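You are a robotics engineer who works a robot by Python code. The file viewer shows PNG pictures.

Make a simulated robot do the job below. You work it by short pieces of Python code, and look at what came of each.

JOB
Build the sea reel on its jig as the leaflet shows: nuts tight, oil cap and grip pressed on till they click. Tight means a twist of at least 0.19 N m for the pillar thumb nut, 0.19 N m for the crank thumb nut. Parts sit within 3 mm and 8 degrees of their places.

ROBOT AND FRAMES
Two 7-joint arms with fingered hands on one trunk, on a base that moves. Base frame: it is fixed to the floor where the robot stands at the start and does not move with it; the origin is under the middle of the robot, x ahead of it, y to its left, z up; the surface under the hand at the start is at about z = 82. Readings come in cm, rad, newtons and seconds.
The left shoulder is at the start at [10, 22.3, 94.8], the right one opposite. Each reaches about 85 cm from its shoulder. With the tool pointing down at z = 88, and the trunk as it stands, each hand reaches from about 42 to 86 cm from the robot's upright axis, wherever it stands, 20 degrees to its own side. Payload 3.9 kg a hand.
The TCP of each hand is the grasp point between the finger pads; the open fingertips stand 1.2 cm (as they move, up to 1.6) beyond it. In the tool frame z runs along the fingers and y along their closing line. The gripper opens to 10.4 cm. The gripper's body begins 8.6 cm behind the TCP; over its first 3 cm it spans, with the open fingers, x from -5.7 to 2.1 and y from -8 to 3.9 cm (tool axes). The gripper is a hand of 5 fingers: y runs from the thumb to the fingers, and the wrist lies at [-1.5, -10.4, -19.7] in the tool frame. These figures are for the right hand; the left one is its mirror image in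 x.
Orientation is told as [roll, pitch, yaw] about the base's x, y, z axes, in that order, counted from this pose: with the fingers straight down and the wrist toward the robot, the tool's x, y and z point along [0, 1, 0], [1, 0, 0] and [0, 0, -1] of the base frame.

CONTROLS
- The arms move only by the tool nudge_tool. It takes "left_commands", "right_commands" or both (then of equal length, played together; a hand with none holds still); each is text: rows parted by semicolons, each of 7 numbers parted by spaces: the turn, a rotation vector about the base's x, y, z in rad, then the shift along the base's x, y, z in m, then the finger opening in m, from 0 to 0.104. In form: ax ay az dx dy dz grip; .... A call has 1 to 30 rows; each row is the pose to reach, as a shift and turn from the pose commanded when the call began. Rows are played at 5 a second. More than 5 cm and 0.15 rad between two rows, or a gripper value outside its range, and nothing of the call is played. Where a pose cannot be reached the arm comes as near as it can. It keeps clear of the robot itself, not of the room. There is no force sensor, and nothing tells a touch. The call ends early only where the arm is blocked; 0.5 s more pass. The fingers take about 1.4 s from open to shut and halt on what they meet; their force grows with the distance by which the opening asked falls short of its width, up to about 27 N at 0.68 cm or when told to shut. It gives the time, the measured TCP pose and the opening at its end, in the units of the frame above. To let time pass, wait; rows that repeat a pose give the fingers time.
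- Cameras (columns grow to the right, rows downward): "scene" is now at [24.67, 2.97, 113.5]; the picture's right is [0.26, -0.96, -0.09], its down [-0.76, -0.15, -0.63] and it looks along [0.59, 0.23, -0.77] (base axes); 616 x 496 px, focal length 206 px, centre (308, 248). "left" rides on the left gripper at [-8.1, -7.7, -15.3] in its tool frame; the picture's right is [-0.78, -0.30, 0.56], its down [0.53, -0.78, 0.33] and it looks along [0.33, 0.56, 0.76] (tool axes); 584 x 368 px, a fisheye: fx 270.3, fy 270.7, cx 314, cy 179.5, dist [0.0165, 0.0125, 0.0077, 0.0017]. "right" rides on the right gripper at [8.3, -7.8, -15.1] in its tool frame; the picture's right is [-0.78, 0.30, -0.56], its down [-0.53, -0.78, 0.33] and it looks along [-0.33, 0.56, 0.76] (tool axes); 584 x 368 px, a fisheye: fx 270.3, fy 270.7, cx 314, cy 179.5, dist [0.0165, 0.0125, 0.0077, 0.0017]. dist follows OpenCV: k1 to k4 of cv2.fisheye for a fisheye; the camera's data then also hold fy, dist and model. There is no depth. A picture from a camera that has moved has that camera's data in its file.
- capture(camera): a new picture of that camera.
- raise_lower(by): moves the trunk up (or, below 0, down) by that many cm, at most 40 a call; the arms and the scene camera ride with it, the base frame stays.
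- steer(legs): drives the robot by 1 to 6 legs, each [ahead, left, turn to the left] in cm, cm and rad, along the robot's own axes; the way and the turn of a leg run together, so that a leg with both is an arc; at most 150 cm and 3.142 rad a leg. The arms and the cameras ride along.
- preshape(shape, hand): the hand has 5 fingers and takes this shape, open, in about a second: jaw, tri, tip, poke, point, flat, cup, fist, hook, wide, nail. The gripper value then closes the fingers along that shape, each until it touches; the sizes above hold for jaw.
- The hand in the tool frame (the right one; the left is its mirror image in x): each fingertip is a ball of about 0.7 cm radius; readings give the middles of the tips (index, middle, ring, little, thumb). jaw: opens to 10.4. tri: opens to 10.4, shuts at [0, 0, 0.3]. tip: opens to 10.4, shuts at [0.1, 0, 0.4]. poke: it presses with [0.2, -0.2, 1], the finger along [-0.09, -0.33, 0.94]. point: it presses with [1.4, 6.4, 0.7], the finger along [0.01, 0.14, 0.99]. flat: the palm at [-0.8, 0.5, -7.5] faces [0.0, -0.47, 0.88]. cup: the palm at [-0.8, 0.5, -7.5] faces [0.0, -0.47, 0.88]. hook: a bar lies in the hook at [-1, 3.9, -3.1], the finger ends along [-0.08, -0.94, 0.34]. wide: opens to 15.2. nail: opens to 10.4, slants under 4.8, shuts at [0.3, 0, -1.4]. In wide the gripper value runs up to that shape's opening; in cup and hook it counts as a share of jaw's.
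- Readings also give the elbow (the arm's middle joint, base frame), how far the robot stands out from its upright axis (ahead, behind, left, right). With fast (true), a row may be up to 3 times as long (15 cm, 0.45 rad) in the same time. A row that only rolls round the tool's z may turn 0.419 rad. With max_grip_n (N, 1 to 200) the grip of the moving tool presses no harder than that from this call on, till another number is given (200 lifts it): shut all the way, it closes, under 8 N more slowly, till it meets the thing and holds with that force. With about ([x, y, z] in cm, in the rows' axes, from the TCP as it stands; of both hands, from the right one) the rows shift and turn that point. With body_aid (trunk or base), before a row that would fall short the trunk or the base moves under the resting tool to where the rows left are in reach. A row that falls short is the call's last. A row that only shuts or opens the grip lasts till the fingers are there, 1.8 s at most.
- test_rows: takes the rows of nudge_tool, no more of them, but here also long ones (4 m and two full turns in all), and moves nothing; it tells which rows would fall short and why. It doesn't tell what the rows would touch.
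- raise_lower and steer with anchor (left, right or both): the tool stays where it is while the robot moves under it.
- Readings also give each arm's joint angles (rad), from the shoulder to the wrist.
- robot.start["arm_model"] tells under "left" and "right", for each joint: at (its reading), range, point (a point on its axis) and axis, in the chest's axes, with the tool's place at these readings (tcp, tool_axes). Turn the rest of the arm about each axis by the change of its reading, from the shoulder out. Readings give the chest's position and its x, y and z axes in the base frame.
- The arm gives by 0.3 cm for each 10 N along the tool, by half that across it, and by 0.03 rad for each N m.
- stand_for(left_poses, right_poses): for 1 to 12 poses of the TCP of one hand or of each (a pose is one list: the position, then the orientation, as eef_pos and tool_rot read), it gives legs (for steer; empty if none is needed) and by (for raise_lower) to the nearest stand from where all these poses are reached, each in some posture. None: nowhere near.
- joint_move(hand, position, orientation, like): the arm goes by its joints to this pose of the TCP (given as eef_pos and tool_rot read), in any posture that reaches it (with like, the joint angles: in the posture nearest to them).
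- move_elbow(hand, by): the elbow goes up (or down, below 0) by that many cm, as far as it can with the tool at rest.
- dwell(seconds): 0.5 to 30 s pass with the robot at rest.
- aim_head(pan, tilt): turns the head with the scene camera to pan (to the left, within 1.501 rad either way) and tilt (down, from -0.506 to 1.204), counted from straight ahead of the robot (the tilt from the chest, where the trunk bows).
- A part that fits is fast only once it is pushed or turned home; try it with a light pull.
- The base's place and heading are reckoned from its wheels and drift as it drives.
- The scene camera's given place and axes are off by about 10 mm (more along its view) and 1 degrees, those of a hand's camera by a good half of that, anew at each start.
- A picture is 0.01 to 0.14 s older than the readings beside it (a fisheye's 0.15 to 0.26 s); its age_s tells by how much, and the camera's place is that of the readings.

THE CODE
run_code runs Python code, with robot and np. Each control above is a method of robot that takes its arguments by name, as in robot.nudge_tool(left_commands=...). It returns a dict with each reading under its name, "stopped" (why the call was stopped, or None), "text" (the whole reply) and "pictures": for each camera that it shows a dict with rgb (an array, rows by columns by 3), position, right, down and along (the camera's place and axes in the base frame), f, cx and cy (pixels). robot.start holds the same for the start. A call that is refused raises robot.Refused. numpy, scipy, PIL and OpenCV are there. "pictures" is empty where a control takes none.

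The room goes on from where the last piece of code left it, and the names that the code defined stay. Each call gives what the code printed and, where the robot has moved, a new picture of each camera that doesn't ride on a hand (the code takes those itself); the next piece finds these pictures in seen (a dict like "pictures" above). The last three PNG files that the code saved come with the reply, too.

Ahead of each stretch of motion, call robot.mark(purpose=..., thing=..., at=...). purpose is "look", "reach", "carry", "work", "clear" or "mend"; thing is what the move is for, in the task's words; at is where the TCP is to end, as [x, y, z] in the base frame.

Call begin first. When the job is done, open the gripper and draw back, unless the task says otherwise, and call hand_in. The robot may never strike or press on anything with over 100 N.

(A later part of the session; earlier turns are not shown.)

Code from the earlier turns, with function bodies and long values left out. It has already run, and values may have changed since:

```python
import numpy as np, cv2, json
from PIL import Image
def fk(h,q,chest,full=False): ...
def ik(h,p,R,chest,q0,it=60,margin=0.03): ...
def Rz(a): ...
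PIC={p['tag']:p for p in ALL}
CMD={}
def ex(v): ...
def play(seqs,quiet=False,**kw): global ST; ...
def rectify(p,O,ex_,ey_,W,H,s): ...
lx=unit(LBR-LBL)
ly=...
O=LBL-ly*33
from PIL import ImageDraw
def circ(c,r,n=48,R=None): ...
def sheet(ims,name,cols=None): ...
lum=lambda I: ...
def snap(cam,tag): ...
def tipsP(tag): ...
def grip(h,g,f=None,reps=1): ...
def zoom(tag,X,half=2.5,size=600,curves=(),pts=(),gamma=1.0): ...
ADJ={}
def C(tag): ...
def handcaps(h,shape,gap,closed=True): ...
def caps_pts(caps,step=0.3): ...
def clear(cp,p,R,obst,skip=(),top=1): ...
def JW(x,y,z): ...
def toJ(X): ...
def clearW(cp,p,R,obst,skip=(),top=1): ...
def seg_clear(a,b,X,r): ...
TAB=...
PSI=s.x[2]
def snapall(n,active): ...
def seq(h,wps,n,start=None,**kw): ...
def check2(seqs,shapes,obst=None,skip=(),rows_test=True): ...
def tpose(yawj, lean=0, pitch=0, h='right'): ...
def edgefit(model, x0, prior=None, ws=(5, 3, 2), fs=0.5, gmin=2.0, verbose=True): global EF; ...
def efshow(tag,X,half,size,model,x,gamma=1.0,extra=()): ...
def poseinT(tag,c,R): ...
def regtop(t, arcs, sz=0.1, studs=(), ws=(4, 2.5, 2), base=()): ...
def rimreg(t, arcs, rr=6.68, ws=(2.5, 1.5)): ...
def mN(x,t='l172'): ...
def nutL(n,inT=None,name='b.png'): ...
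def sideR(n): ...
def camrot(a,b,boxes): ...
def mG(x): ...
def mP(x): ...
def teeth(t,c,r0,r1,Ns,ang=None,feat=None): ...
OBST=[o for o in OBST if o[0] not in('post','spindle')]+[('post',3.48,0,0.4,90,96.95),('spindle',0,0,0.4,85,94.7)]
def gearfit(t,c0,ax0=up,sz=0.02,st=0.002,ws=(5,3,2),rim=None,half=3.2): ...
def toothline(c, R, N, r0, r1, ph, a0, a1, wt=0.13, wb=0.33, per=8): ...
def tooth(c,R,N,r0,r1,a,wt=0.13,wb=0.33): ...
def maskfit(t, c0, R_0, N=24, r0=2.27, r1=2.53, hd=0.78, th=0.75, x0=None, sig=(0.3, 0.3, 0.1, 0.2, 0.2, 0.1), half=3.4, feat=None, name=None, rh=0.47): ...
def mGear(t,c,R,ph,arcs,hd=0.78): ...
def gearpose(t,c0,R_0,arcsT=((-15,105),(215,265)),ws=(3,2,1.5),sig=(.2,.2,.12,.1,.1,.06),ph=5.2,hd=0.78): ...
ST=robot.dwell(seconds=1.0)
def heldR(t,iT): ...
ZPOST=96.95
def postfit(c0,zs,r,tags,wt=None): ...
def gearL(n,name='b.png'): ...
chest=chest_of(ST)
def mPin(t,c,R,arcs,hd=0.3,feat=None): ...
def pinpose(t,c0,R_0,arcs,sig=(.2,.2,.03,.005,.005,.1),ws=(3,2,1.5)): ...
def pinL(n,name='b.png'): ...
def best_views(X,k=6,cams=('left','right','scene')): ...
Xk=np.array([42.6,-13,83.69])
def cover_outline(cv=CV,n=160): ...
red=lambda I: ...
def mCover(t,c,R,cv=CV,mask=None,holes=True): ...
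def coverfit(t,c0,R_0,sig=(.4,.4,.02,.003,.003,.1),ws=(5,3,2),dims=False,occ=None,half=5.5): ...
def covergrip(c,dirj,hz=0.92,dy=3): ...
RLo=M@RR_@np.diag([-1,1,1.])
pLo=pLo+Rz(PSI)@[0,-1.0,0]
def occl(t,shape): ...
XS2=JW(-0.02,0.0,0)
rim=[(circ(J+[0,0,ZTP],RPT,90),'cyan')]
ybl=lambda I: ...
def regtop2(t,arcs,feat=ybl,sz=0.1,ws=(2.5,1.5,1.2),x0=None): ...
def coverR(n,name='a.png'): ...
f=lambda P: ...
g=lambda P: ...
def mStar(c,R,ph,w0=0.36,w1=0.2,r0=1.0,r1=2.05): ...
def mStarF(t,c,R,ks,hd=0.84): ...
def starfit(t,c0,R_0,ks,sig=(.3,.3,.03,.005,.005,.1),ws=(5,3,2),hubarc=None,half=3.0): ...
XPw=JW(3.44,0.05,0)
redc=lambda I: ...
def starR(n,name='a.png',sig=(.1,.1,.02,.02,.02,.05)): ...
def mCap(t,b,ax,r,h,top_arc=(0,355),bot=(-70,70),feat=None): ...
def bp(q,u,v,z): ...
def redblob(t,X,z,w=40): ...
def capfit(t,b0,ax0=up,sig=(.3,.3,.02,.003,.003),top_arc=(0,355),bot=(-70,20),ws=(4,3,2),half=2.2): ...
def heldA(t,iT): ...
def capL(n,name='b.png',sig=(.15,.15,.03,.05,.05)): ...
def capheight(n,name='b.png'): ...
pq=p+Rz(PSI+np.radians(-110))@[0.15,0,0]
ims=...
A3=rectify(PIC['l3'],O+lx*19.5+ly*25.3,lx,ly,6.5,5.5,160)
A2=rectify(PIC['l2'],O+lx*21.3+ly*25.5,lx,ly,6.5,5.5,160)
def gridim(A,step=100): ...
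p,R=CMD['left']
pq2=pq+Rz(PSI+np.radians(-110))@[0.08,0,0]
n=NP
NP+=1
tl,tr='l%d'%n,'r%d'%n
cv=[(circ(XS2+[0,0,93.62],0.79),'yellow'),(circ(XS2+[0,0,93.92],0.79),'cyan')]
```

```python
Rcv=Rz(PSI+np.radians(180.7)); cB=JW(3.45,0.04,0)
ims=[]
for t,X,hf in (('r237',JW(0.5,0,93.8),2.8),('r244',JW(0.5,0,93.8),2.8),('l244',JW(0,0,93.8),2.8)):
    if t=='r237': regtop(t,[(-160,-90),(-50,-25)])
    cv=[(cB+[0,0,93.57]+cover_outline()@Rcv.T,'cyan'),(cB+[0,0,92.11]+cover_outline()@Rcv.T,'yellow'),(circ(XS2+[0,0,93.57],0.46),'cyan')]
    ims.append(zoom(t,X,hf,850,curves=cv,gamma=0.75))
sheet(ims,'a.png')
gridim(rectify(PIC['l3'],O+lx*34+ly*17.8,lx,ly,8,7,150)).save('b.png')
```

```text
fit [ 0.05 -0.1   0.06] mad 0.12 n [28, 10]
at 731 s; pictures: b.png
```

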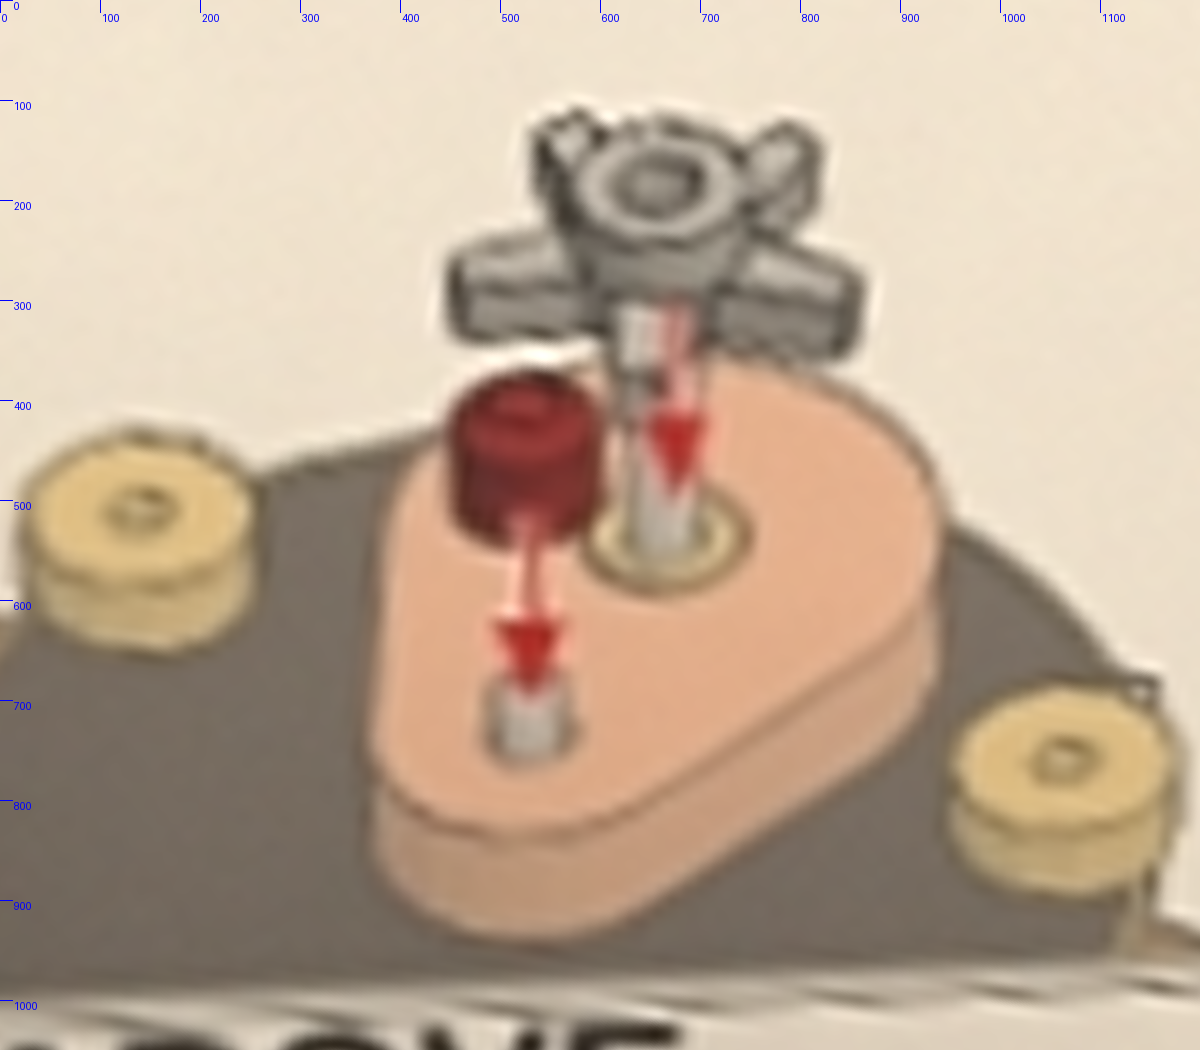

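View /workdir/runs/start0/a.png

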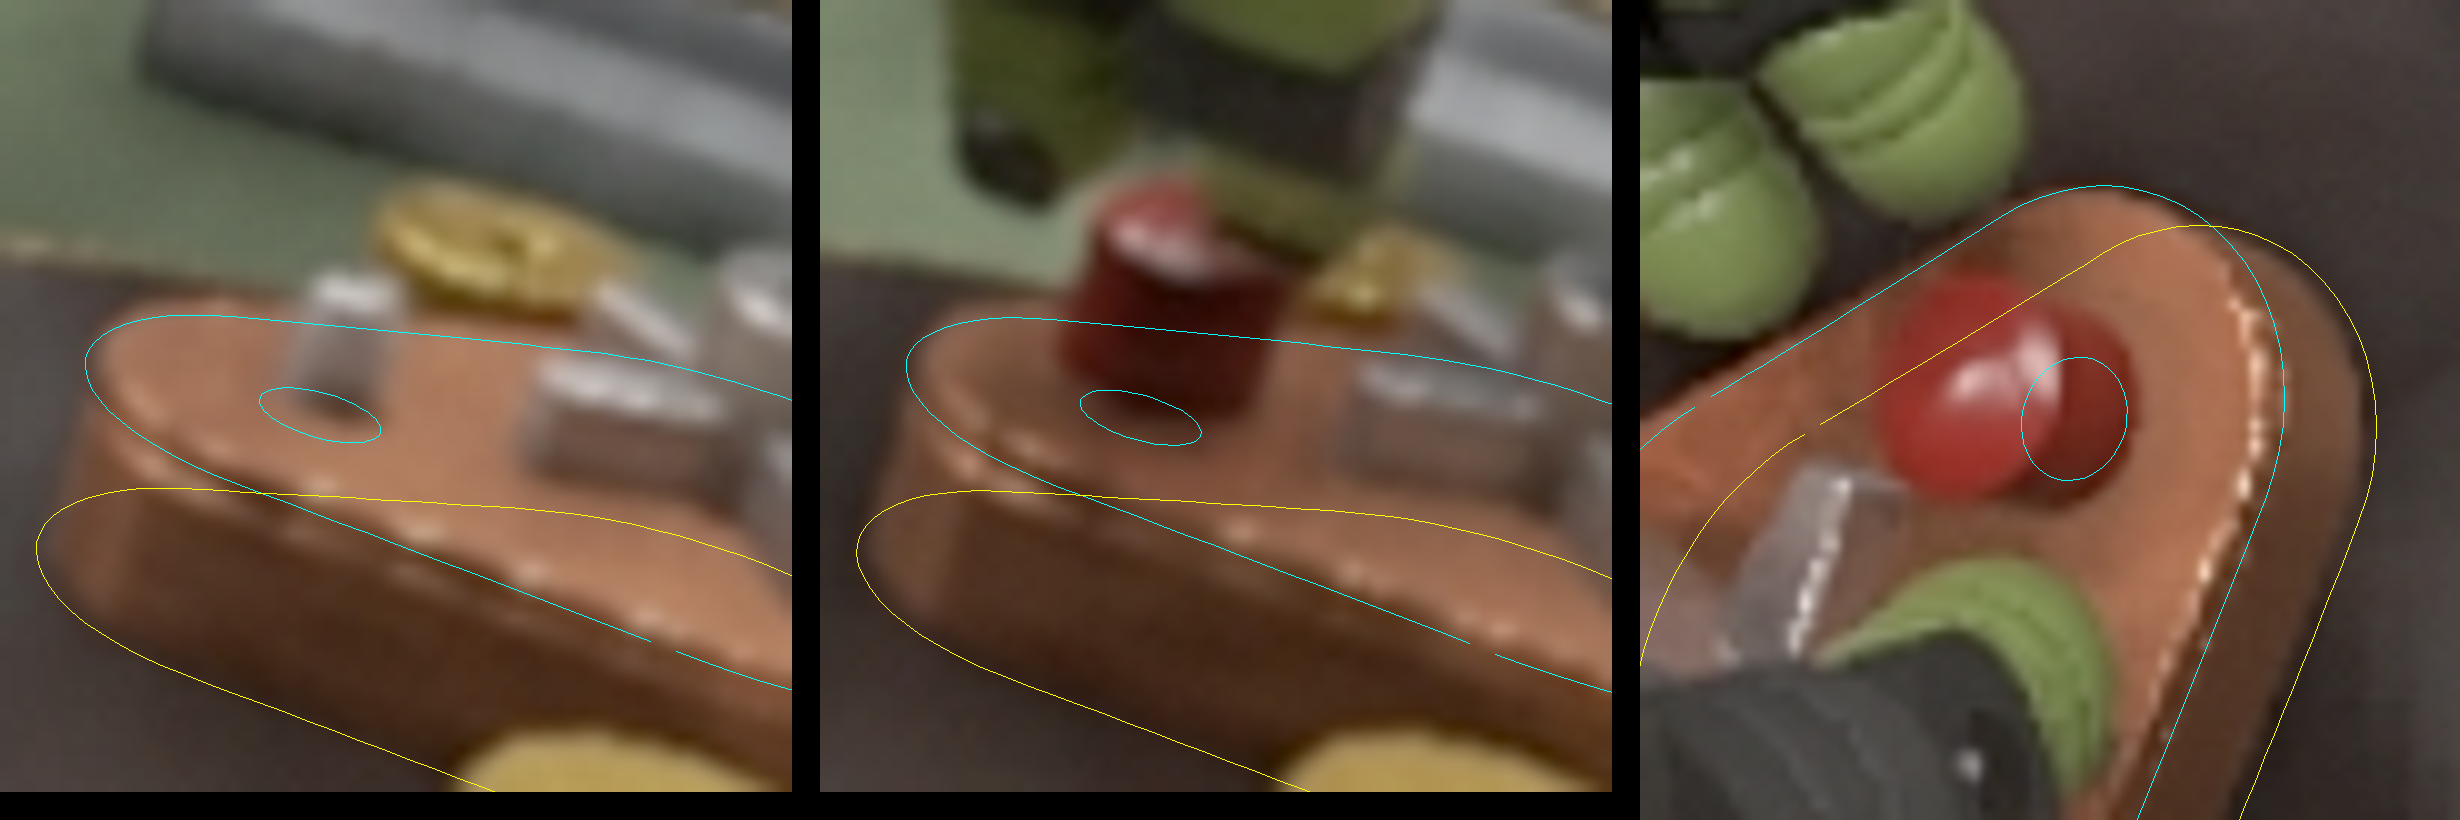

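```python
p,R=CMD['left']
robot.mark(purpose='clear',thing='oil cap',at=[float(p[0]),float(p[1]),98.5])
play({'left':[(np.r_[p[:2],95.6],R,0.0),(np.r_[p[:2],96.5],R,0.0),(np.r_[p[:2],97.5],R,1.0),(np.r_[p[:2],98.5],R,2.3)]},max_grip_n=8)
snapall(NP,'left'); n=NP; NP+=1
capheight(n,'a.png')
OBST[:]=[o if o[0]!='cov' else o[:5]+(93.71,) for o in OBST]; OBST.append(('cap',0,0,0.79,93.9,95.0)); OBST.append(('cap',0,0,0.45,93.9,95.2))
CK=dict(a=-2.4,b=4.95,ra=1.05,rb=0.72,T=0.65,pin=1.4)
def crank_lines(ck=CK):
    al=np.arccos((ck['ra']-ck['rb'])/(ck['b']-ck['a'])); P=lambda x,r,a:np.c_[x+r*np.cos(a),r*np.sin(a),0*a]
    A=P(ck['a'],ck['ra'],np.linspace(al,2*np.pi-al,16)); B=P(ck['b'],ck['rb'],np.linspace(-al,al,12))
    return dict(tail=A,right=np.linspace(A[-1],B[0],30),nose=B,left=np.linspace(B[-1],A[0],30))
def crankfit(t,c0,R_0,sig=(.4,.4,.02,.003,.003,.1),ws=(5,3,2),dims=False,occ=None,half=5.5,hole=True):
    q=C(t); L0=crank_lines(); sel={}
    for k,L in L0.items():
        X0=c0+L@R_0.T; vis=np.ones(len(X0),bool)
        if occ is not None: vis=np.array([seg_clear(x+0.05*(q['position']-x)/np.linalg.norm(q['position']-x),q['position'],*occ)>0.15 for x in X0])
        i=np.where(vis)[0]; sel[k]=[r for r in np.split(i,np.where(np.diff(i)>1)[0]+1) if len(r)>=4]
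    def m(x):
        ck=dict(CK)
        if dims: ck.update(a=CK['a']+x[6],b=CK['b']+x[7],ra=CK['ra']+x[8],rb=CK['rb']+x[9])
        c=c0+x[:3]; R=ex(x[3:6])@R_0; L=crank_lines(ck)
        return [(t,c+L[k][r]@R.T,None,0) for k in L for r in sel[k]]+([(t,circ(c,0.47,20,R),lum,1)] if hole else [])
    sg=np.array(list(sig)+[.2,.2,.1,.1]*dims)
    x=edgefit(m,np.zeros(len(sg)),prior=lambda x:x/sg,ws=ws,gmin=1)
    c=c0+x[:3]; R=ex(x[3:6])@R_0
    iT=poseinT(t,c,R) if PIC[t]['cam']!='scene' else None
    print(t,'hole',c,toJ(c),'dir',np.round(np.degrees(np.arctan2(R[1,0],R[0,0])-PSI),1),'axis',np.round(Rz(-PSI)@R[:,2],3),'' if iT is None else iT[0])
    pb=c+CK['b']*R[:,0]
    return c,R,iT,efshow(t,c+R[:,0]*1.2,half,800,m,x,extra=[(c-CK['T']*R[:,2]+np.vstack(list(crank_lines().values()))@R.T,'yellow'),(circ(pb,0.25,20,R),'red'),(circ(pb+CK['pin']*R[:,2],0.18,20,R),'red')])
cK=Xk+Rz(PSI)@[0.22,1.58,0]; RK=Rz(PSI+np.radians(-84.3)); ims=[]
for t in ('r108','r110','s217' if False else 's%d'%n):
    c,R_,_,im=crankfit(t,cK,RK,dims=True,ws=(4,2.5,1.5)); ims.append(im)
sheet(ims,'b.png')
```

```text
left t=732.9 pos [37.46 33.67 98.45] err [ 0.31 -0.15 -0.05] rerr [-0.06 -0.16 -0.14] gap 2.24
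fit [-0.09 -0.05 -0.1 ] mad 0.17 n [28, 12, 7]
fit [-0.04 -0.02  0.05] mad 0.10 n [28, 10]
fit [0.   0.01 0.39] mad 0.26 n [36, 14]
l249 cap bottom z 93.96
fit [0.01 0.01 0.33] mad 0.50 n [14, 6, 6]
r249 cap bottom z 93.90
fit [-0.   -0.   -0.   -0.   -0.   -0.01  0.04  0.02  0.01  0.02] mad 0.27 n [16, 26, 12, 30, 21]
r108 hole [ 42.56 -11.41  83.69] [[ -2.1  -45.17  83.69]] dir -84.6 axis [-0.  0.  1.] [17.47 -4.11 -0.4 ]
fit [ 0.01  0.01 -0.   -0.   -0.   -0.01  0.03  0.05  0.01  0.03] mad 0.23 n [16, 28, 12, 30, 21]
r110 hole [ 42.57 -11.39  83.69] [[ -2.08 -45.15  83.69]] dir -84.7 axis [-0.  0.  1.] [17.76 -4.07  3.28]
fit [-0.12  0.13 -0.    0.   -0.   -0.02  0.2  -0.08  0.12  0.03] mad 0.40 n [13, 29, 9, 27, 21]
s249 hole [ 42.44 -11.28  83.69] [[ -2.19 -45.02  83.69]] dir -85.6 axis [-0. -0.  1.]
at 733 s; pictures: scene
```

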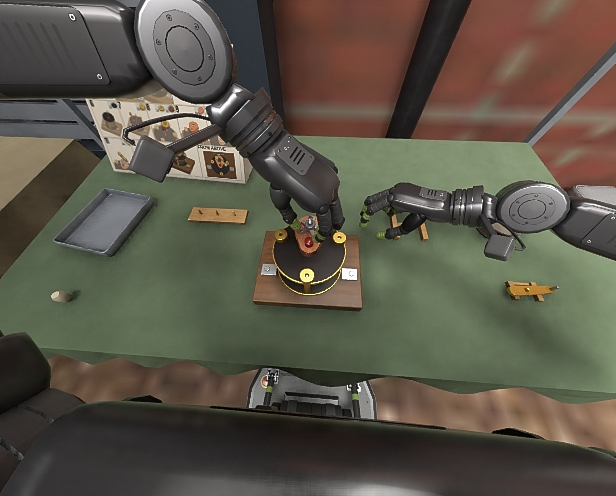

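View /workdir/runs/start0/a.png

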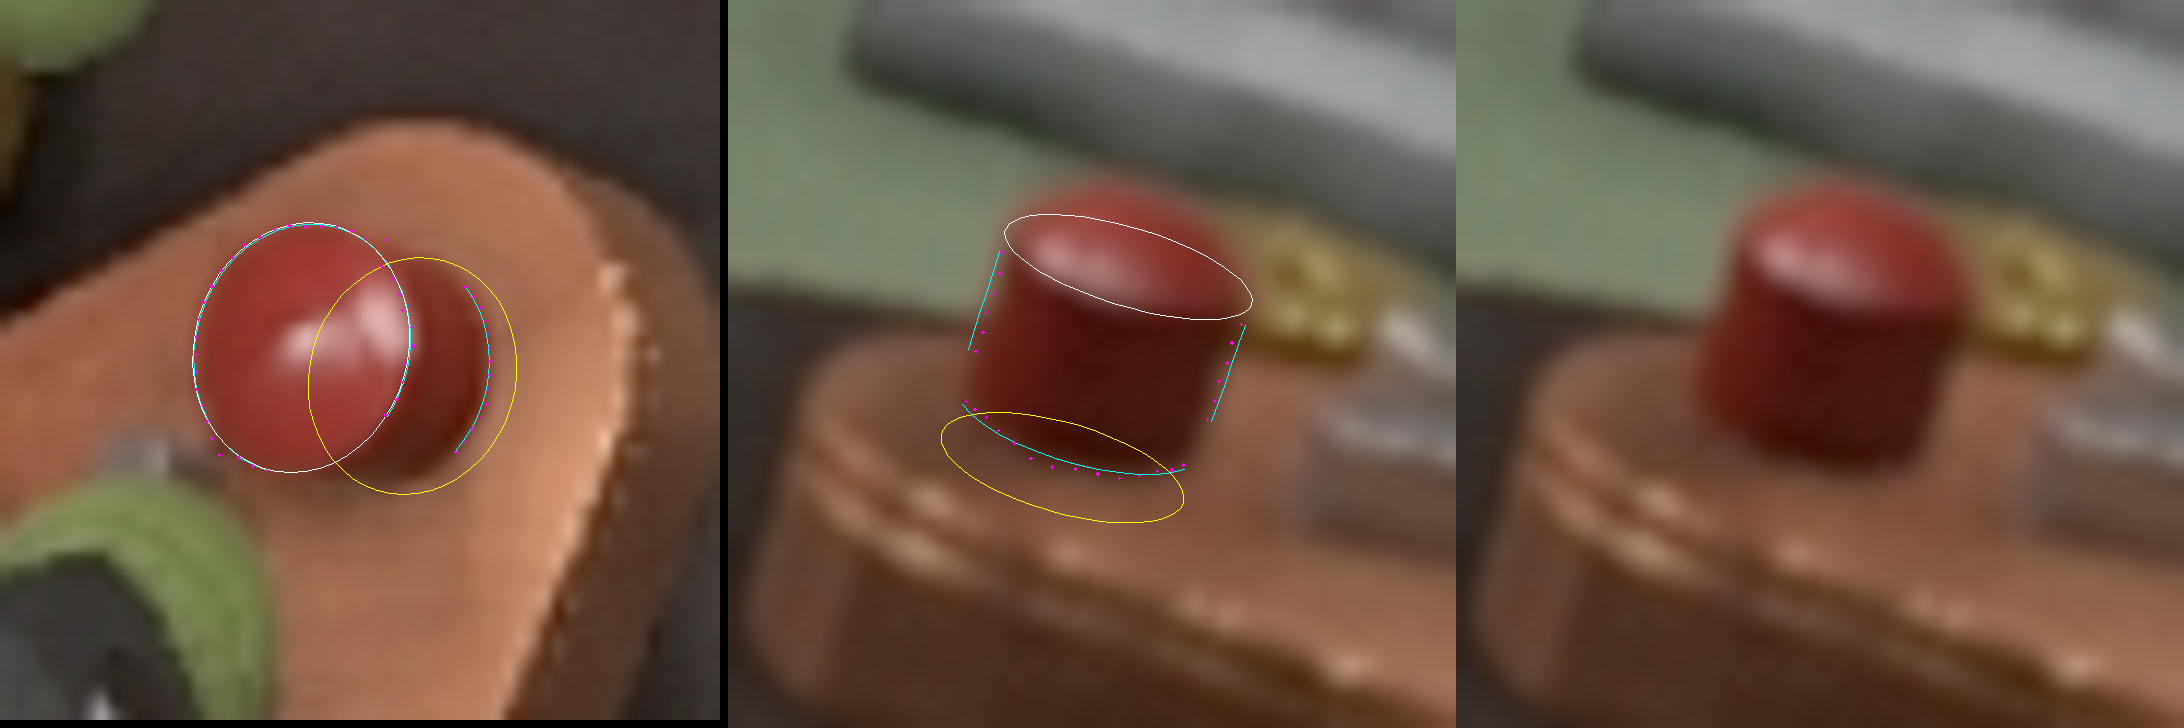

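View /workdir/runs/start0/b.png

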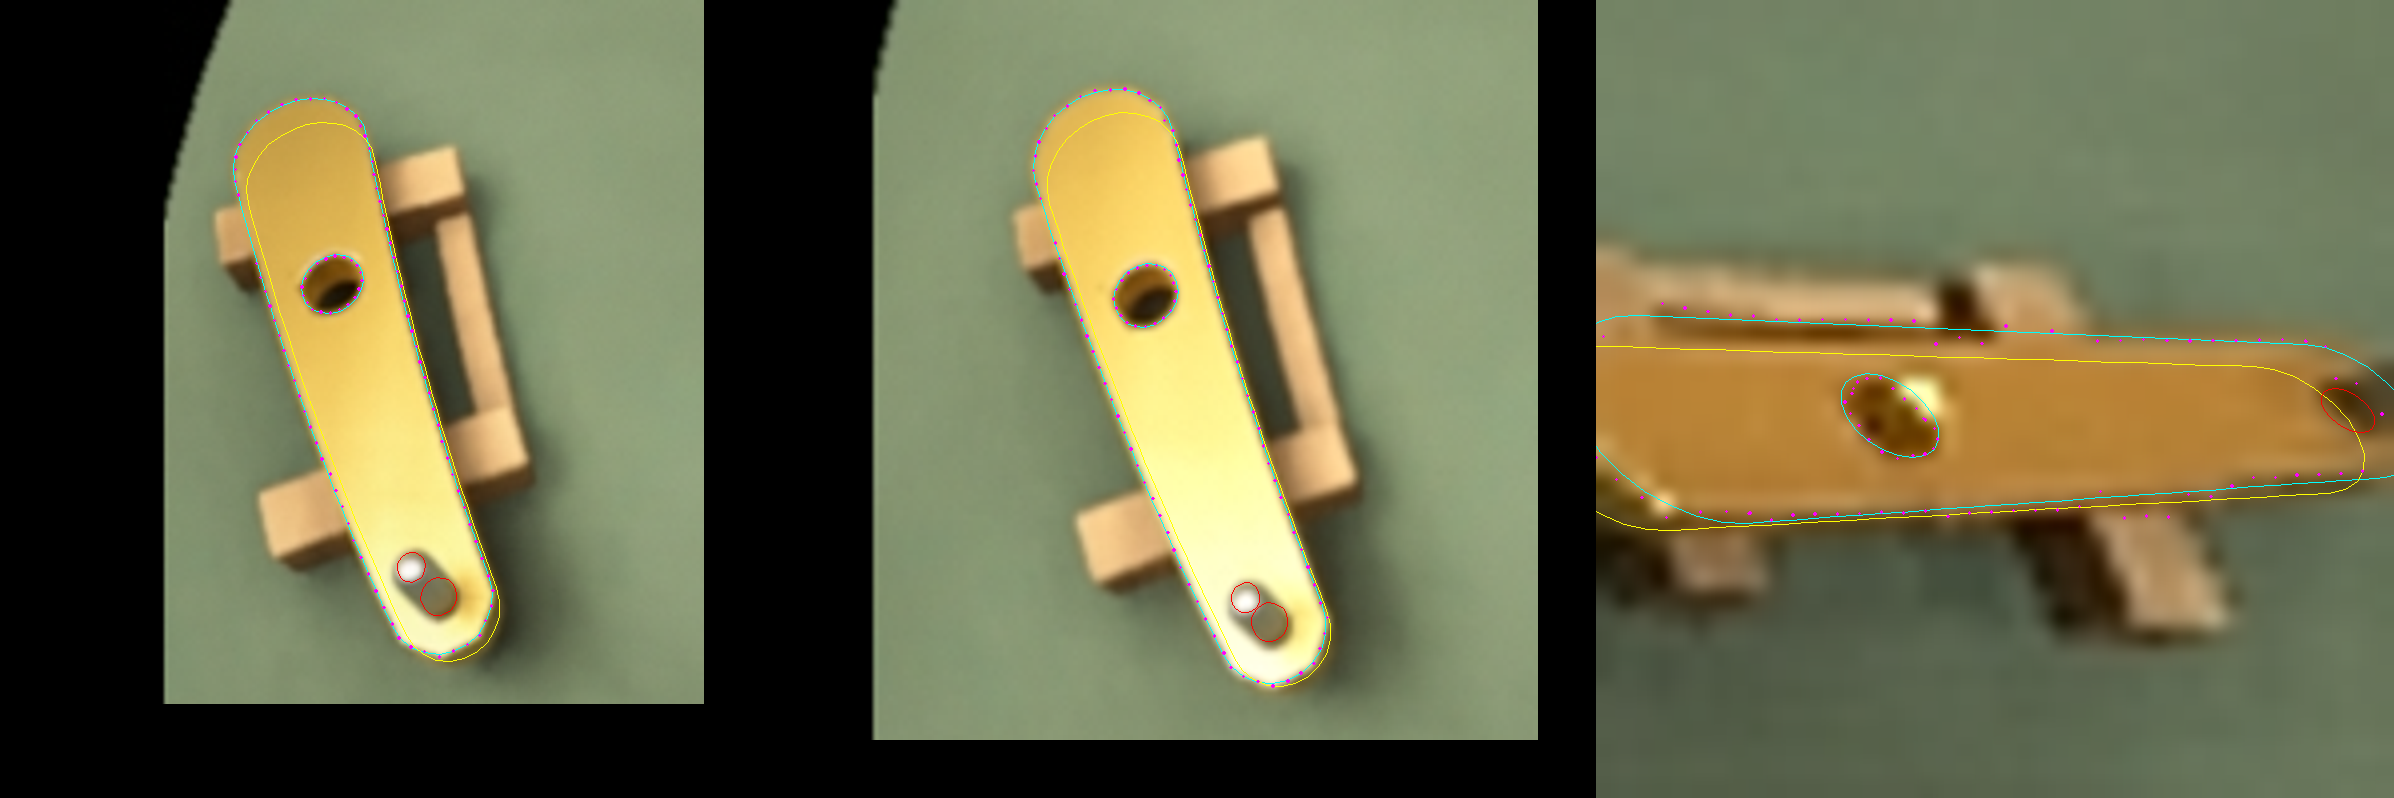

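```python
CK.update(a=-2.37,b=4.98,ra=1.06,rb=0.74,pin=1.35)
cK=np.array([42.55,-11.38,83.69]); dirK=-84.7
def crankgrip(c,dirj,side,s=0.93,dz=-0.28):
    R=tpose(dirj+side,0); u=Rz(PSI+np.radians(dirj))
    return c+u@[s,0,0]+[0,0,dz]-R@np.array([0,-0.03,0.36]),R
cKs=XPw+[0,0,95.34+0.65]
for side in (90,270):
    pp,Rp=crankgrip(cK,dirK,side); ps,Rs_=crankgrip(cKs,-125,side)
    q,e=ik('right',pp,Rp,chest,ST['right_joint angles'],it=150); q2,e2=ik('right',ps,Rs_,chest,ST['right_joint angles'],it=150)
    print(side,q,round(e,2),q2,round(e2,2))
    print([clearW(caps_pts(handcaps('right','tri',g,cl),0.3),ps,Rs_,OBST,top=4) for g,cl in ((1.6,True),(2.5,False))])
```

```text
90 [ 2.    2.08 -1.87  2.34  1.31 -1.    0.21] 0.0 [ 2.1   0.05 -1.56  1.99  1.55 -1.98  2.48] 0.0
[[(-0.05, 'shub', 'itip'), (0.33, 'cap', 'ttip'), (0.35, 'post', 'itip'), (0.46, 'star', 'itip')], [(0.12, 'cap', 'ttip'), (0.23, 'cap', 'ttip'), (0.37, 'shub', 'itip'), (0.46, 'star', 'itip')]]
270 [ 2.23  1.29 -2.27  1.86  1.91 -1.92 -2.71] 0.0 [ 1.9   0.33 -1.52  1.63  2.35 -1.45 -1.22] 0.0
[[(-0.02, 'shub', 'mtip'), (0.12, 'cap', 'itip'), (0.25, 'cap', 'itip'), (0.46, 'star', 'mtip')], [(-0.1, 'cap', 'itip'), (-0.05, 'cap', 'itip'), (0.4, 'shub', 'mtip'), (0.47, 'star', 'mtip')]]
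at 733 s; pictures: none, as the robot has not moved
```

```python
pKp,RKp=crankgrip(cK,dirK,270,s=0.9,dz=-0.26)
p,R=CMD['right']; pl,Rl=CMD['left']
sR=seq('right',[(p+[1,-8,3],tpose(85,0),2.8),(pKp+[1,7,8],tpose(160,0),2.8),(pKp+[0,0.5,4.5],RKp,2.8),(pKp+[0,0,2.2],RKp,2.8)],None,v=3.5,w=0.14,blend=2.5)
pLo2=pLo+Rz(PSI)@[0,1.5,0.7]
sL=seq('left',[(pl+Rz(PSI)@[-0.5,3,1.5],None,2.3),(pLo2+Rz(PSI)@[-1.5,1,6],RLo,2.3),(pLo2,RLo,2.3)],14,v=3.5,blend=2.5)
check2({'left':sL,'right':sR},{'left':('tri',2.3,False),'right':('tri',2.8,False)})
q=ST['right_joint angles']
for r_ in sR[::4]+[sR[-1],(pKp,RKp)]:
    q,e=ik('right',r_[0],r_[1],chest,q,it=100); print(round(e,2),q,r_[0],fk('right',q,chest,True)[2][3])
```

```text
19 rows {'left': (2.61, 'cap', 'mtip', 0), 'right': (1.07, 'crk1', 'ttip', 18), 'both': (11.9, 0)}
every row is in reach
0.0 [ 1.8   1.19 -1.76  2.17  2.07 -0.51 -0.42] [46.77 20.92 90.29] [ 31.95 -23.09 107.29]
0.01 [ 1.98  1.12 -1.68  2.02  2.1  -1.1  -0.66] [47.54 13.97 92.75] [ 33.46 -21.73 110.32]
0.0 [ 1.92  1.19 -1.64  1.87  2.3  -1.52 -1.34] [45.99  5.85 92.41] [ 31.97 -22.96 109.14]
0.0 [ 1.9   1.22 -1.63  1.8   2.27 -1.91 -1.88] [44.34 -2.33 91.95] [ 30.99 -23.64 108.68]
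0.0 [ 2.45  1.23 -2.4   1.85  2.08 -1.96 -2.6 ] [ 42.94 -10.49  88.97] [ 28.42 -24.31 113.65]
0.0 [ 2.41  1.26 -2.43  1.86  1.96 -1.93 -2.72] [ 42.75 -12.26  85.99] [ 28.04 -24.77 112.5 ]
0.0 [ 2.36  1.25 -2.44  1.86  1.94 -1.87 -2.73] [ 42.75 -12.26  83.79] [ 28.51 -24.6  112.14]
at 733 s; pictures: scene
```

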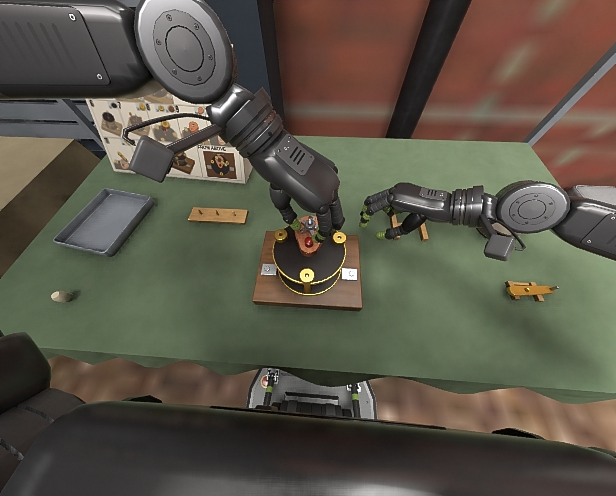

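```python
robot.mark(purpose='reach',thing='crank',at=list(map(float,pKp)))
play({'left':sL,'right':sR})
snapall(NP,'right'); n=NP; NP+=1; t='r%d'%n
c,Rk,iT,im=crankfit(t,cK,Rz(PSI+np.radians(dirK)),occ=occl(t,'tri'))
c_,_,_,_=crankfit(t,c,Rk,sig=(.4,.4,.4,.003,.003,.1),occ=occl(t,'tri'),ws=(2,1.5))
print(ST['right_fingertips'])
sheet([im,zoom('l%d'%n,JW(1.8,0,94.6),4.5,800)],'a.png')
```

```text
left t=737.8 pos [41.96 48.46 91.67] err [ 0.24 -0.3   0.1 ] rerr [-0.03 -0.18  0.04] gap 2.25
right t=737.8 pos [ 42.62 -12.23  85.85] err [-0.13  0.03 -0.14] rerr [-0.01  0.06 -0.09] gap 2.62
fit [ 0.02  0.   -0.01 -0.   -0.    0.  ] mad 0.16 n [27, 12, 16, 21]
r250 hole [ 42.57 -11.38  83.68] [[ -2.08 -45.14  83.68]] dir -84.5 axis [-0.  0.  1.] [-0.81 -0.21  2.16]
fit [-0.04  0.02 -0.09 -0.   -0.    0.  ] mad 0.15 n [27, 12, 16, 21]
r250 hole [ 42.53 -11.36  83.59] [[ -2.12 -45.11  83.59]] dir -84.4 axis [-0.  0.  1.] [-0.84 -0.17  2.24]
[[0.89, 2.11, 0.36], [-0.9, 2.13, 0.38], [-2.56, -0.71, -5.68], [-3.63, -0.96, -6.23], [-0.17, -2.25, 0.27]]
at 738 s; pictures: scene, a.png
```

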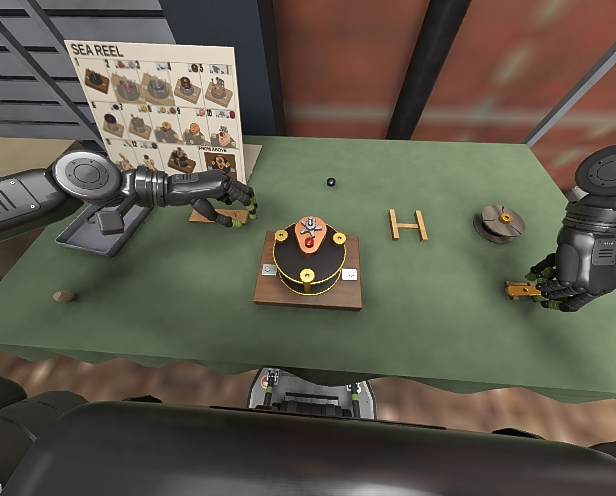

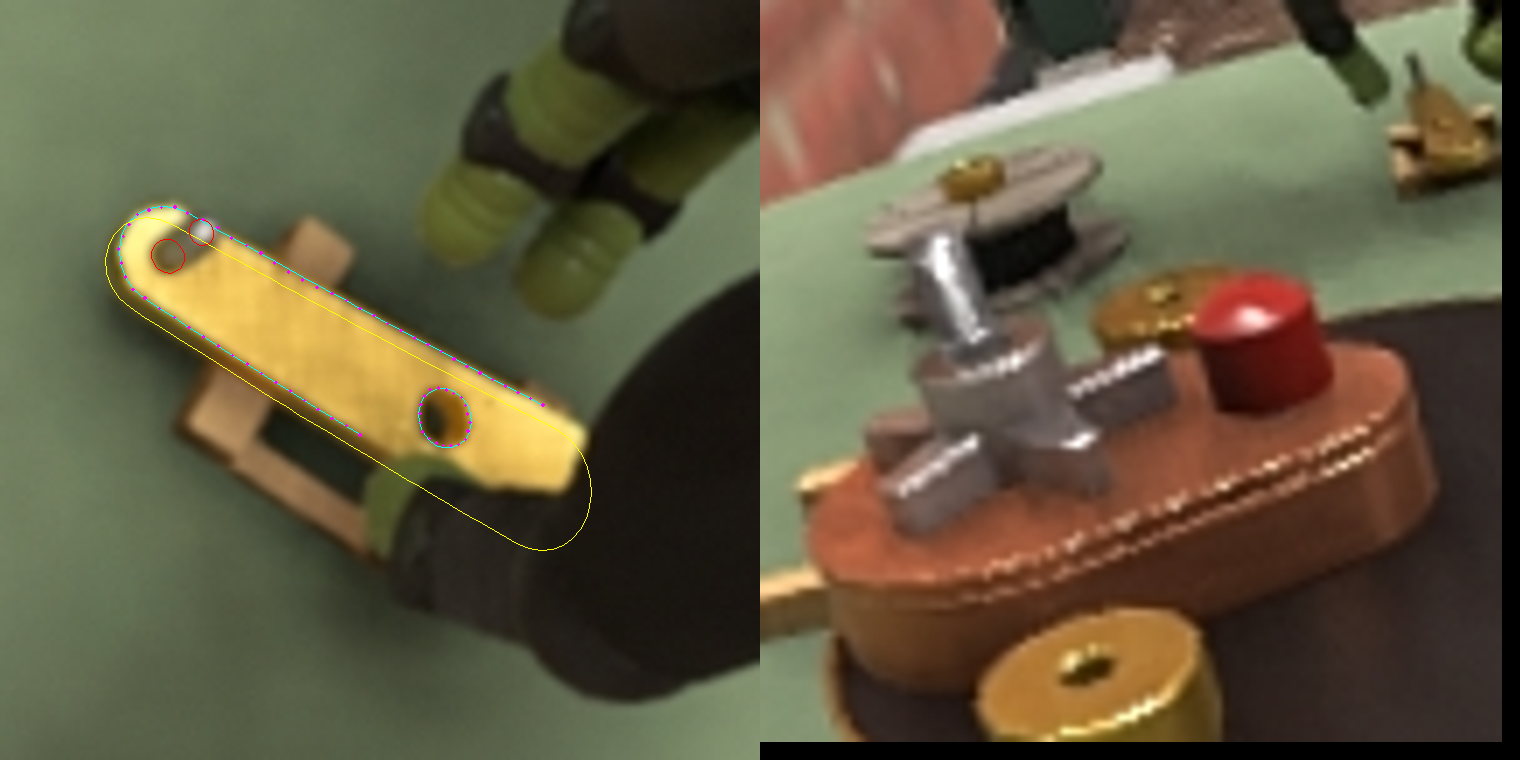

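```python
L=crank_lines(); o=C(t)['position']
k='left' if (o-c)@Rk[:,1]>0 else 'right'; Ls=L[k][(L[k][:,0]>1.8)&(L[k][:,0]<2.5)|(L[k][:,0]>3.9)]
Ls=L[k][(L[k][:,0]>3.75)]
x=edgefit(lambda x:[(t,c+(Ls-[0,0,x[0]])@Rk.T,lambda I:I[...,0].astype(float)-I[...,1],0)],[0.5],ws=(2,1.2),gmin=0.5)
CK['T']=0.5
p,R=CMD['right']; R=tpose(-84.5+270,0)
d=R@np.array([-0.82+0.9,-0.19+0.08,2.2-0.07]); pg=p+d; print(d)
play({'right':[(p+d*np.array([a,a,b_]),R,2.7) for a,b_ in ((0.7,0.35),(1,0.72),(1,0.92),(1,1))]},max_grip_n=10)
snap('right','r%d'%NP); t='r%d'%NP; NP+=1
c,Rk,iT,im=crankfit(t,c,Rk,sig=(.4,.4,.3,.003,.003,.1),occ=occl(t,'tri'),half=4.6); print(tipsP(t)[[0,1,4]])
sheet([im],'b.png')
```

```text
fit [0.62] mad 0.34 n [5]
[ 0.13 -0.05 -2.13]
right t=739.1 pos [ 42.78 -12.24  83.91] err [-0.1   0.07  0.05] rerr [ 0.01 -0.06  0.23] gap 2.66
fit [-0.01  0.02 -0.09 -0.   -0.    0.  ] mad 0.18 n [26, 12, 19, 16]
r251 hole [ 42.56 -11.36  83.59] [[ -2.08 -45.12  83.59]] dir -84.4 axis [-0.  0.  1.] [-0.83 -0.04  0.28]
[[ 41.07 -13.56  83.42]
 [ 40.44 -11.86  83.49]
 [ 44.86 -11.42  83.6 ]]
at 739 s; pictures: scene, b.png
```

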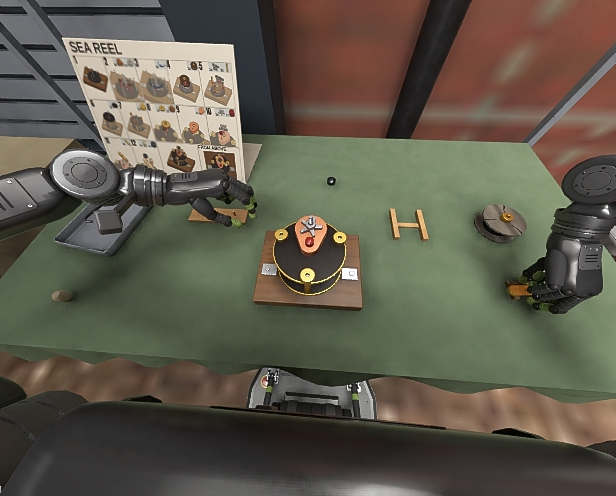

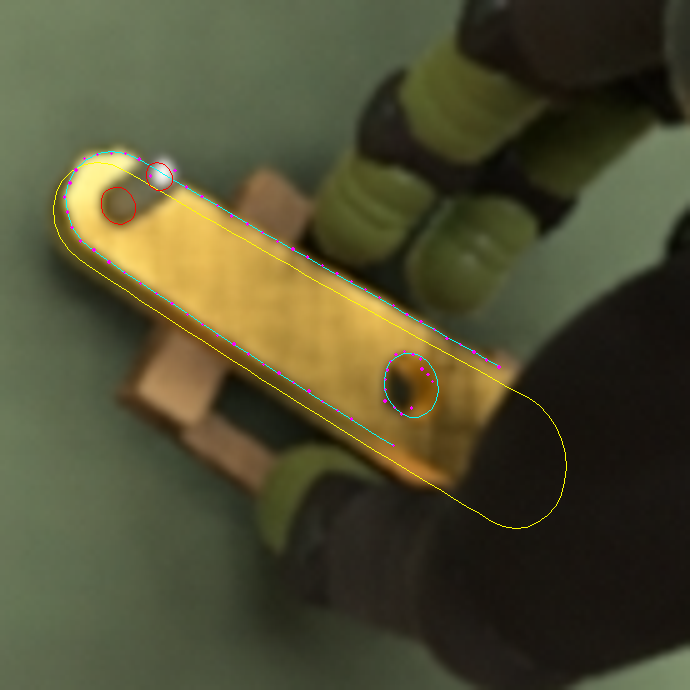

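```python
CK['T']=0.6
p,R=CMD['right']; p=p+[0,0,-0.22]+0.05*R[:,0]
play({'right':[(p,R,2.7),(p,R,2.3)]},max_grip_n=10,quiet=True)
grip('right',0.0,10,3)
snap('right','r%d'%NP); t='r%d'%NP; NP+=1
c,Rk,iT0,im0=crankfit(t,c,Rk,sig=(.3,.3,.2,.03,.03,.1),occ=occl(t,'tri'),half=4.6)
robot.mark(purpose='carry',thing='crank',at=list(map(float,p+[0,0,2.0])))
play({'right':[(p+[0,0,z],R,0.0) for z in (0.4,1.1,2.0)]},max_grip_n=10)
snap('right','r%d'%NP); t='r%d'%NP; NP+=1
c,Rk,iT,im=crankfit(t,*heldR(t,iT0),sig=(.3,.3,.2,.06,.06,.1),occ=occl(t,'tri'),half=4.6); print(ST['right_fingertips'])
sheet([im0,im],'a.png')
```

```text
right t=741.3 pos [ 42.99 -12.12  83.58] err [ 0.1   0.24 -0.06] rerr [-0.01 -0.18  0.11] gap 1.39
tips [0.76, 1.25, 0.47] [-0.05, -1.7, 0.28]
fit [ 0.41  0.08 -0.01  0.01 -0.01 -0.03] mad 0.18 n [10, 12, 15, 18]
r252 hole [ 42.97 -11.28  83.58] [[ -1.67 -45.11  83.58]] dir -86.0 axis [-0.01 -0.01  1.  ] [-0.82 -0.28  0.03]
right t=742.4 pos [ 42.8  -12.28  85.48] err [-0.09  0.08 -0.16] rerr [-0.03 -0.13  0.11] gap 1.35
fit [-0.   -0.02  0.    0.03 -0.02  0.  ] mad 0.24 n [6, 12, 11, 13, 17]
r253 hole [ 42.82 -11.45  85.4 ] [[ -1.85 -45.25  85.4 ]] dir -85.7 axis [-0.03 -0.03  1.  ] [-0.8  -0.27  0.03]
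[[0.84, 1.15, 0.43], [-0.94, 1.24, 0.34], [-2.52, -0.47, -6.5], [-3.64, -0.47, -7.07], [-0.05, -1.7, 0.28]]
at 742 s; pictures: scene, a.png
```

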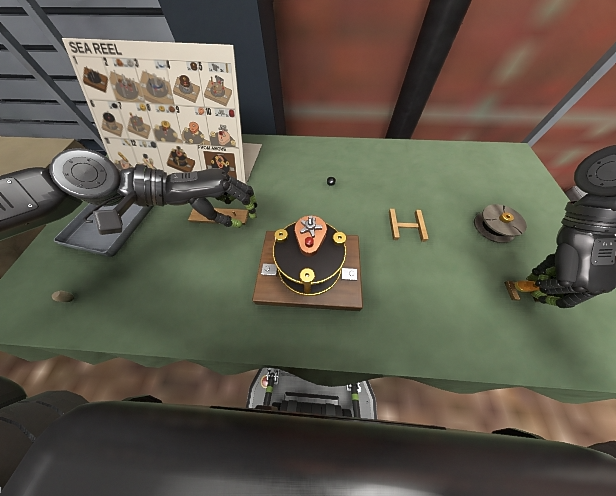

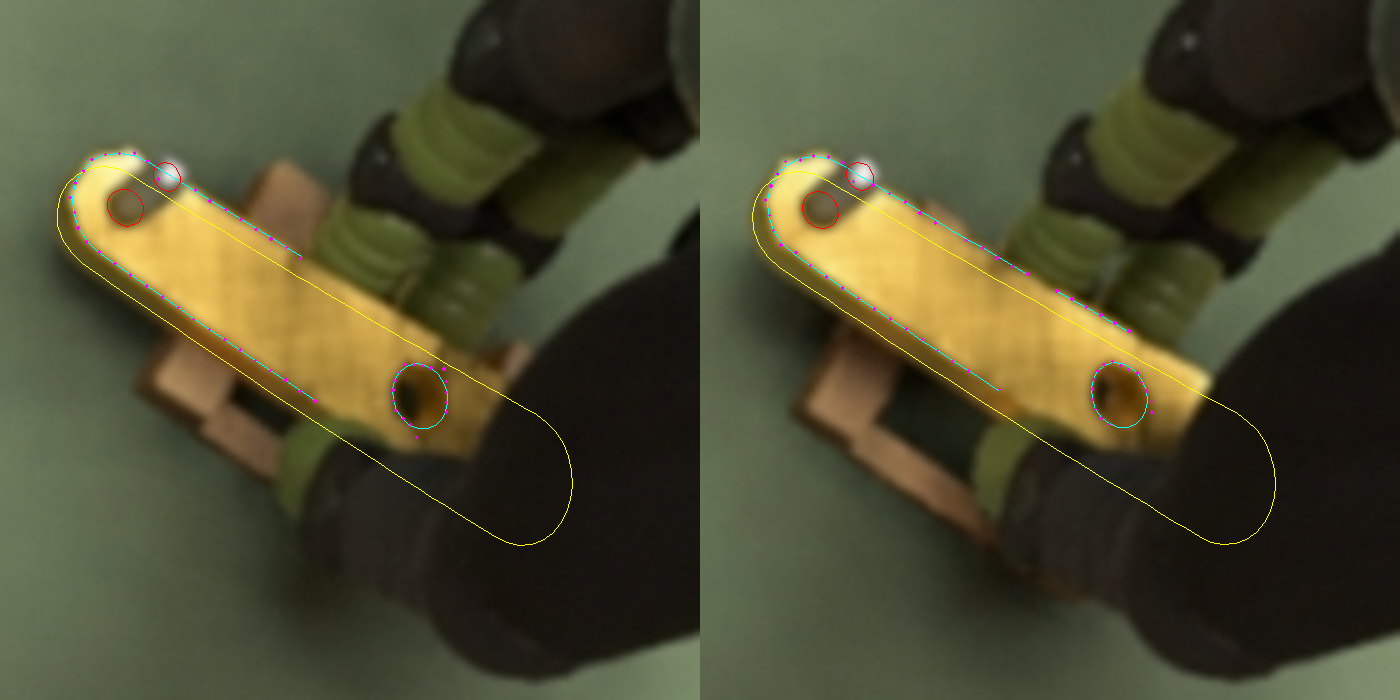

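```python
for k in range(5): TAB['crk%d'%k]=(TAB['crk%d'%k][0],2.3,83.1)
inKr=iT
p,R=CMD['right']; XPw=JW(3.43,0.02,0)
Rh=Rz(PSI+np.radians(-125))@inKr[1].T
ph_=XPw+[0,0,ZPOST+0.6+0.6]-Rh@inKr[0]
s=seq('right',[(p+[0,2.5,4],None,0),(np.array([42,10,96]),tpose(165,0),0),(ph_+[0,-8,1.8],Rh,0),(ph_+[0,-1,1.3],Rh,0),(ph_,Rh,0)],None,v=3.2,w=0.125,blend=3.0)
check2({'right':s},{'left':('tri',2.3,False),'right':('tri',1.5,True)})
Lk=np.vstack(list(crank_lines().values()))-[0,0,0.6]
print(min(clear((toJ(r_[0]+(inKr[0]+Lk@inKr[1].T)@r_[1].T),np.zeros(len(Lk)),['c']*len(Lk)),np.zeros(3),np.eye(3),OBST)[0] for r_ in s))
robot.mark(purpose='carry',thing='crank',at=list(map(float,ph_-[0,0,2.2])))
play({'right':s},max_grip_n=10)
snapall(NP,'right'); n=NP; NP+=1
tl,tr,ts='l%d'%n,'r%d'%n,'s%d'%n; print(ST['right_fingertips'])
sheet([zoom(tr,JW(1,0,94),9,800,curves=rim),zoom(tl,JW(3,0,96.5),4.5,700),zoom(ts,JW(3,0,96.5),5,600)],'b.png')
```

```text
17 rows {'left': (99,), 'right': (0.57, 'post', 'ttip', 16), 'both': (10.3, 16)}
every row is in reach
(0.79, 'post', 'c')
right t=747.0 pos [39.89 33.43 98.07] err [-0.19 -0.03 -0.15] rerr [ 0.2  -0.09 -0.02] gap 1.4
[[0.81, 1.1, 0.29], [-0.94, 1.24, 0.34], [-2.46, -0.46, -6.58], [-3.64, -0.47, -7.07], [-0.05, -1.7, 0.28]]
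at 747 s; pictures: scene
```

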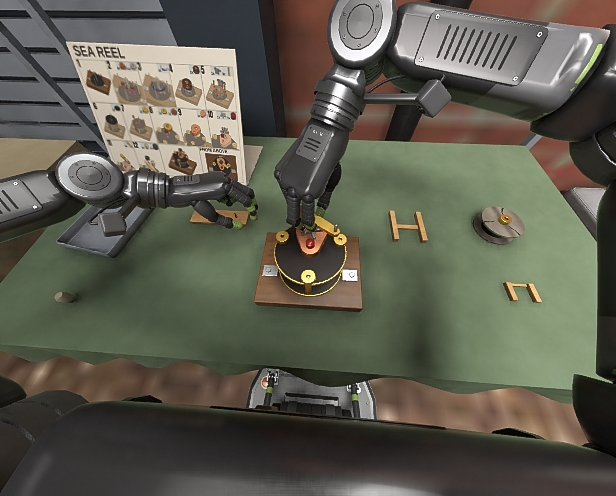

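View /workdir/runs/start0/b.png

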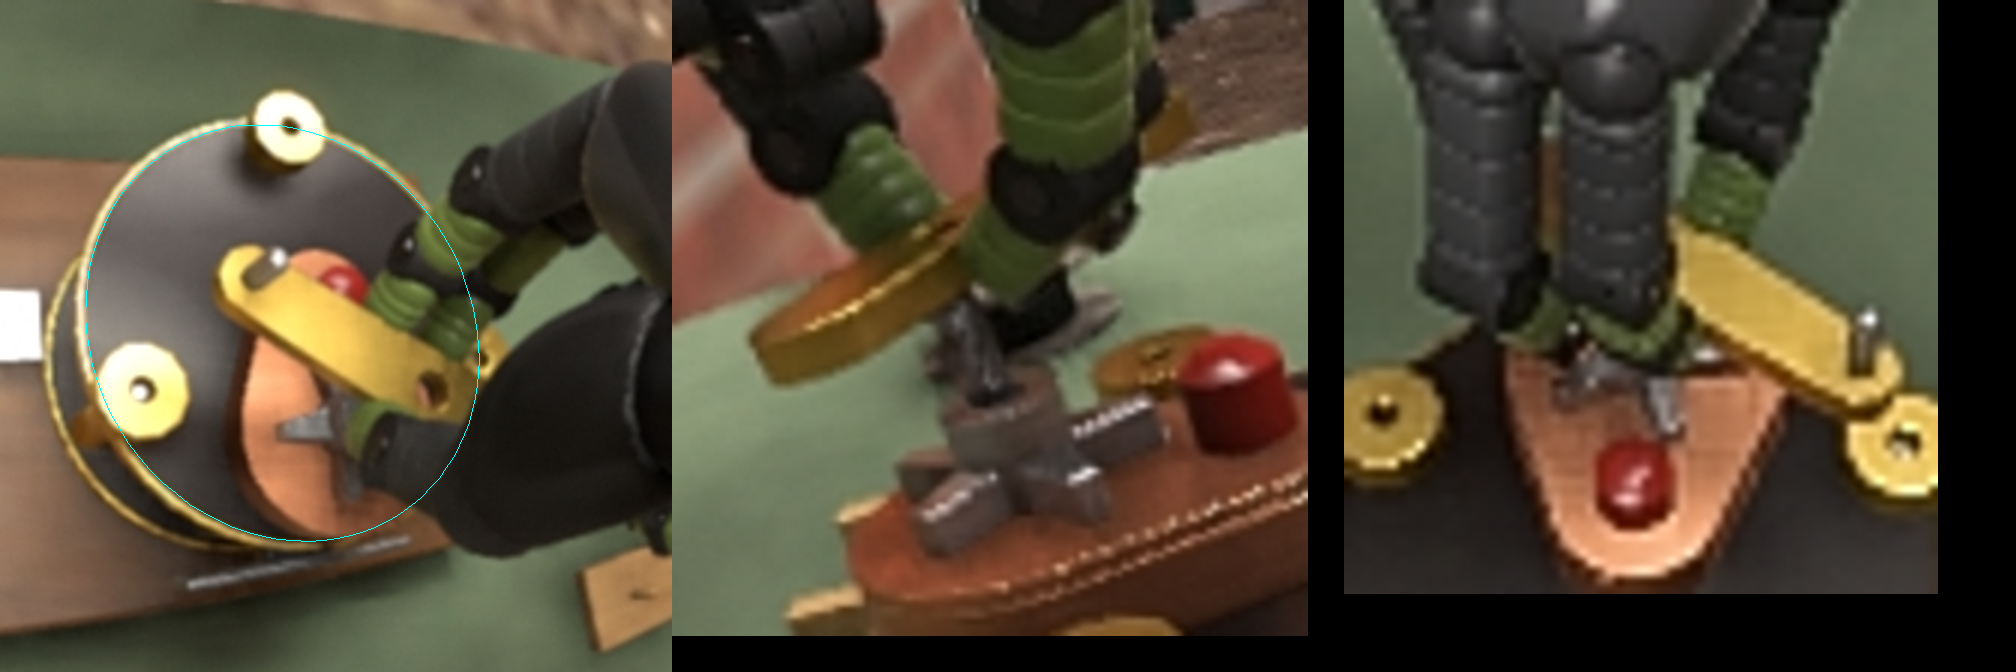

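```python
def crankR(n,name='a.png',sig=(.2,.2,.15,.1,.1,.06),ws=(4,3,2)):
    tl,tr,ts='l%d'%n,'r%d'%n,'s%d'%n
    im0=regtop2(tr,[(-165,-92),(-50,-25),(135,160)],feat=redc,ws=(5,3,1.5)); regtop(tl,[(25,50),(90,165)]); rimreg(ts,[(90,165),(195,265)])
    c,R,iT,im=crankfit(tr,*heldR(tr,inKr),sig=sig,ws=ws,occ=occl(tr,'tri'),half=4.6)
    b=c-0.6*R[:,2]; print('bottom',toJ(b),'axis in tool',iT[1][:,2]); Lk=np.vstack(list(crank_lines().values()))
    cv=[(circ(XPw+[0,0,ZPOST],0.3),'red'),(circ(XPw+[0,0,95.4],0.39),'red'),(c+Lk@R.T,'cyan'),(b+Lk@R.T,'yellow'),(circ(c,0.47,30,R),'cyan'),(circ(b,0.47,30,R),'yellow')]
    sheet([im,zoom(tl,b,4.0,850,curves=cv),zoom(ts,b+2*R[:,0],4.5,650,curves=cv)],name); return c,R,iT
c,Rk,iT=crankR(n)
```

```text
fit [-0.03  0.05  0.03] mad 0.11 n [29, 10, 10]
fit [ 0.09 -0.14 -0.01] mad 0.10 n [10, 30]
fit [-0.06 -0.03  6.52] mad 0.14 n [25, 23]
fit [ 0.06 -0.02  0.01 -0.01  0.03  0.01] mad 0.21 n [6, 12, 12, 14, 16]
r254 hole [40.48 34.13 98.01] [[ 3.28  0.1  98.01]] dir -124.3 axis [0.03 0.01 1.  ] [-0.81 -0.33  0.02]
bottom [[ 3.26  0.1  97.41]] axis in tool [ 0.01  0.01 -1.  ]
at 747 s; pictures: none, as the robot has not moved
```

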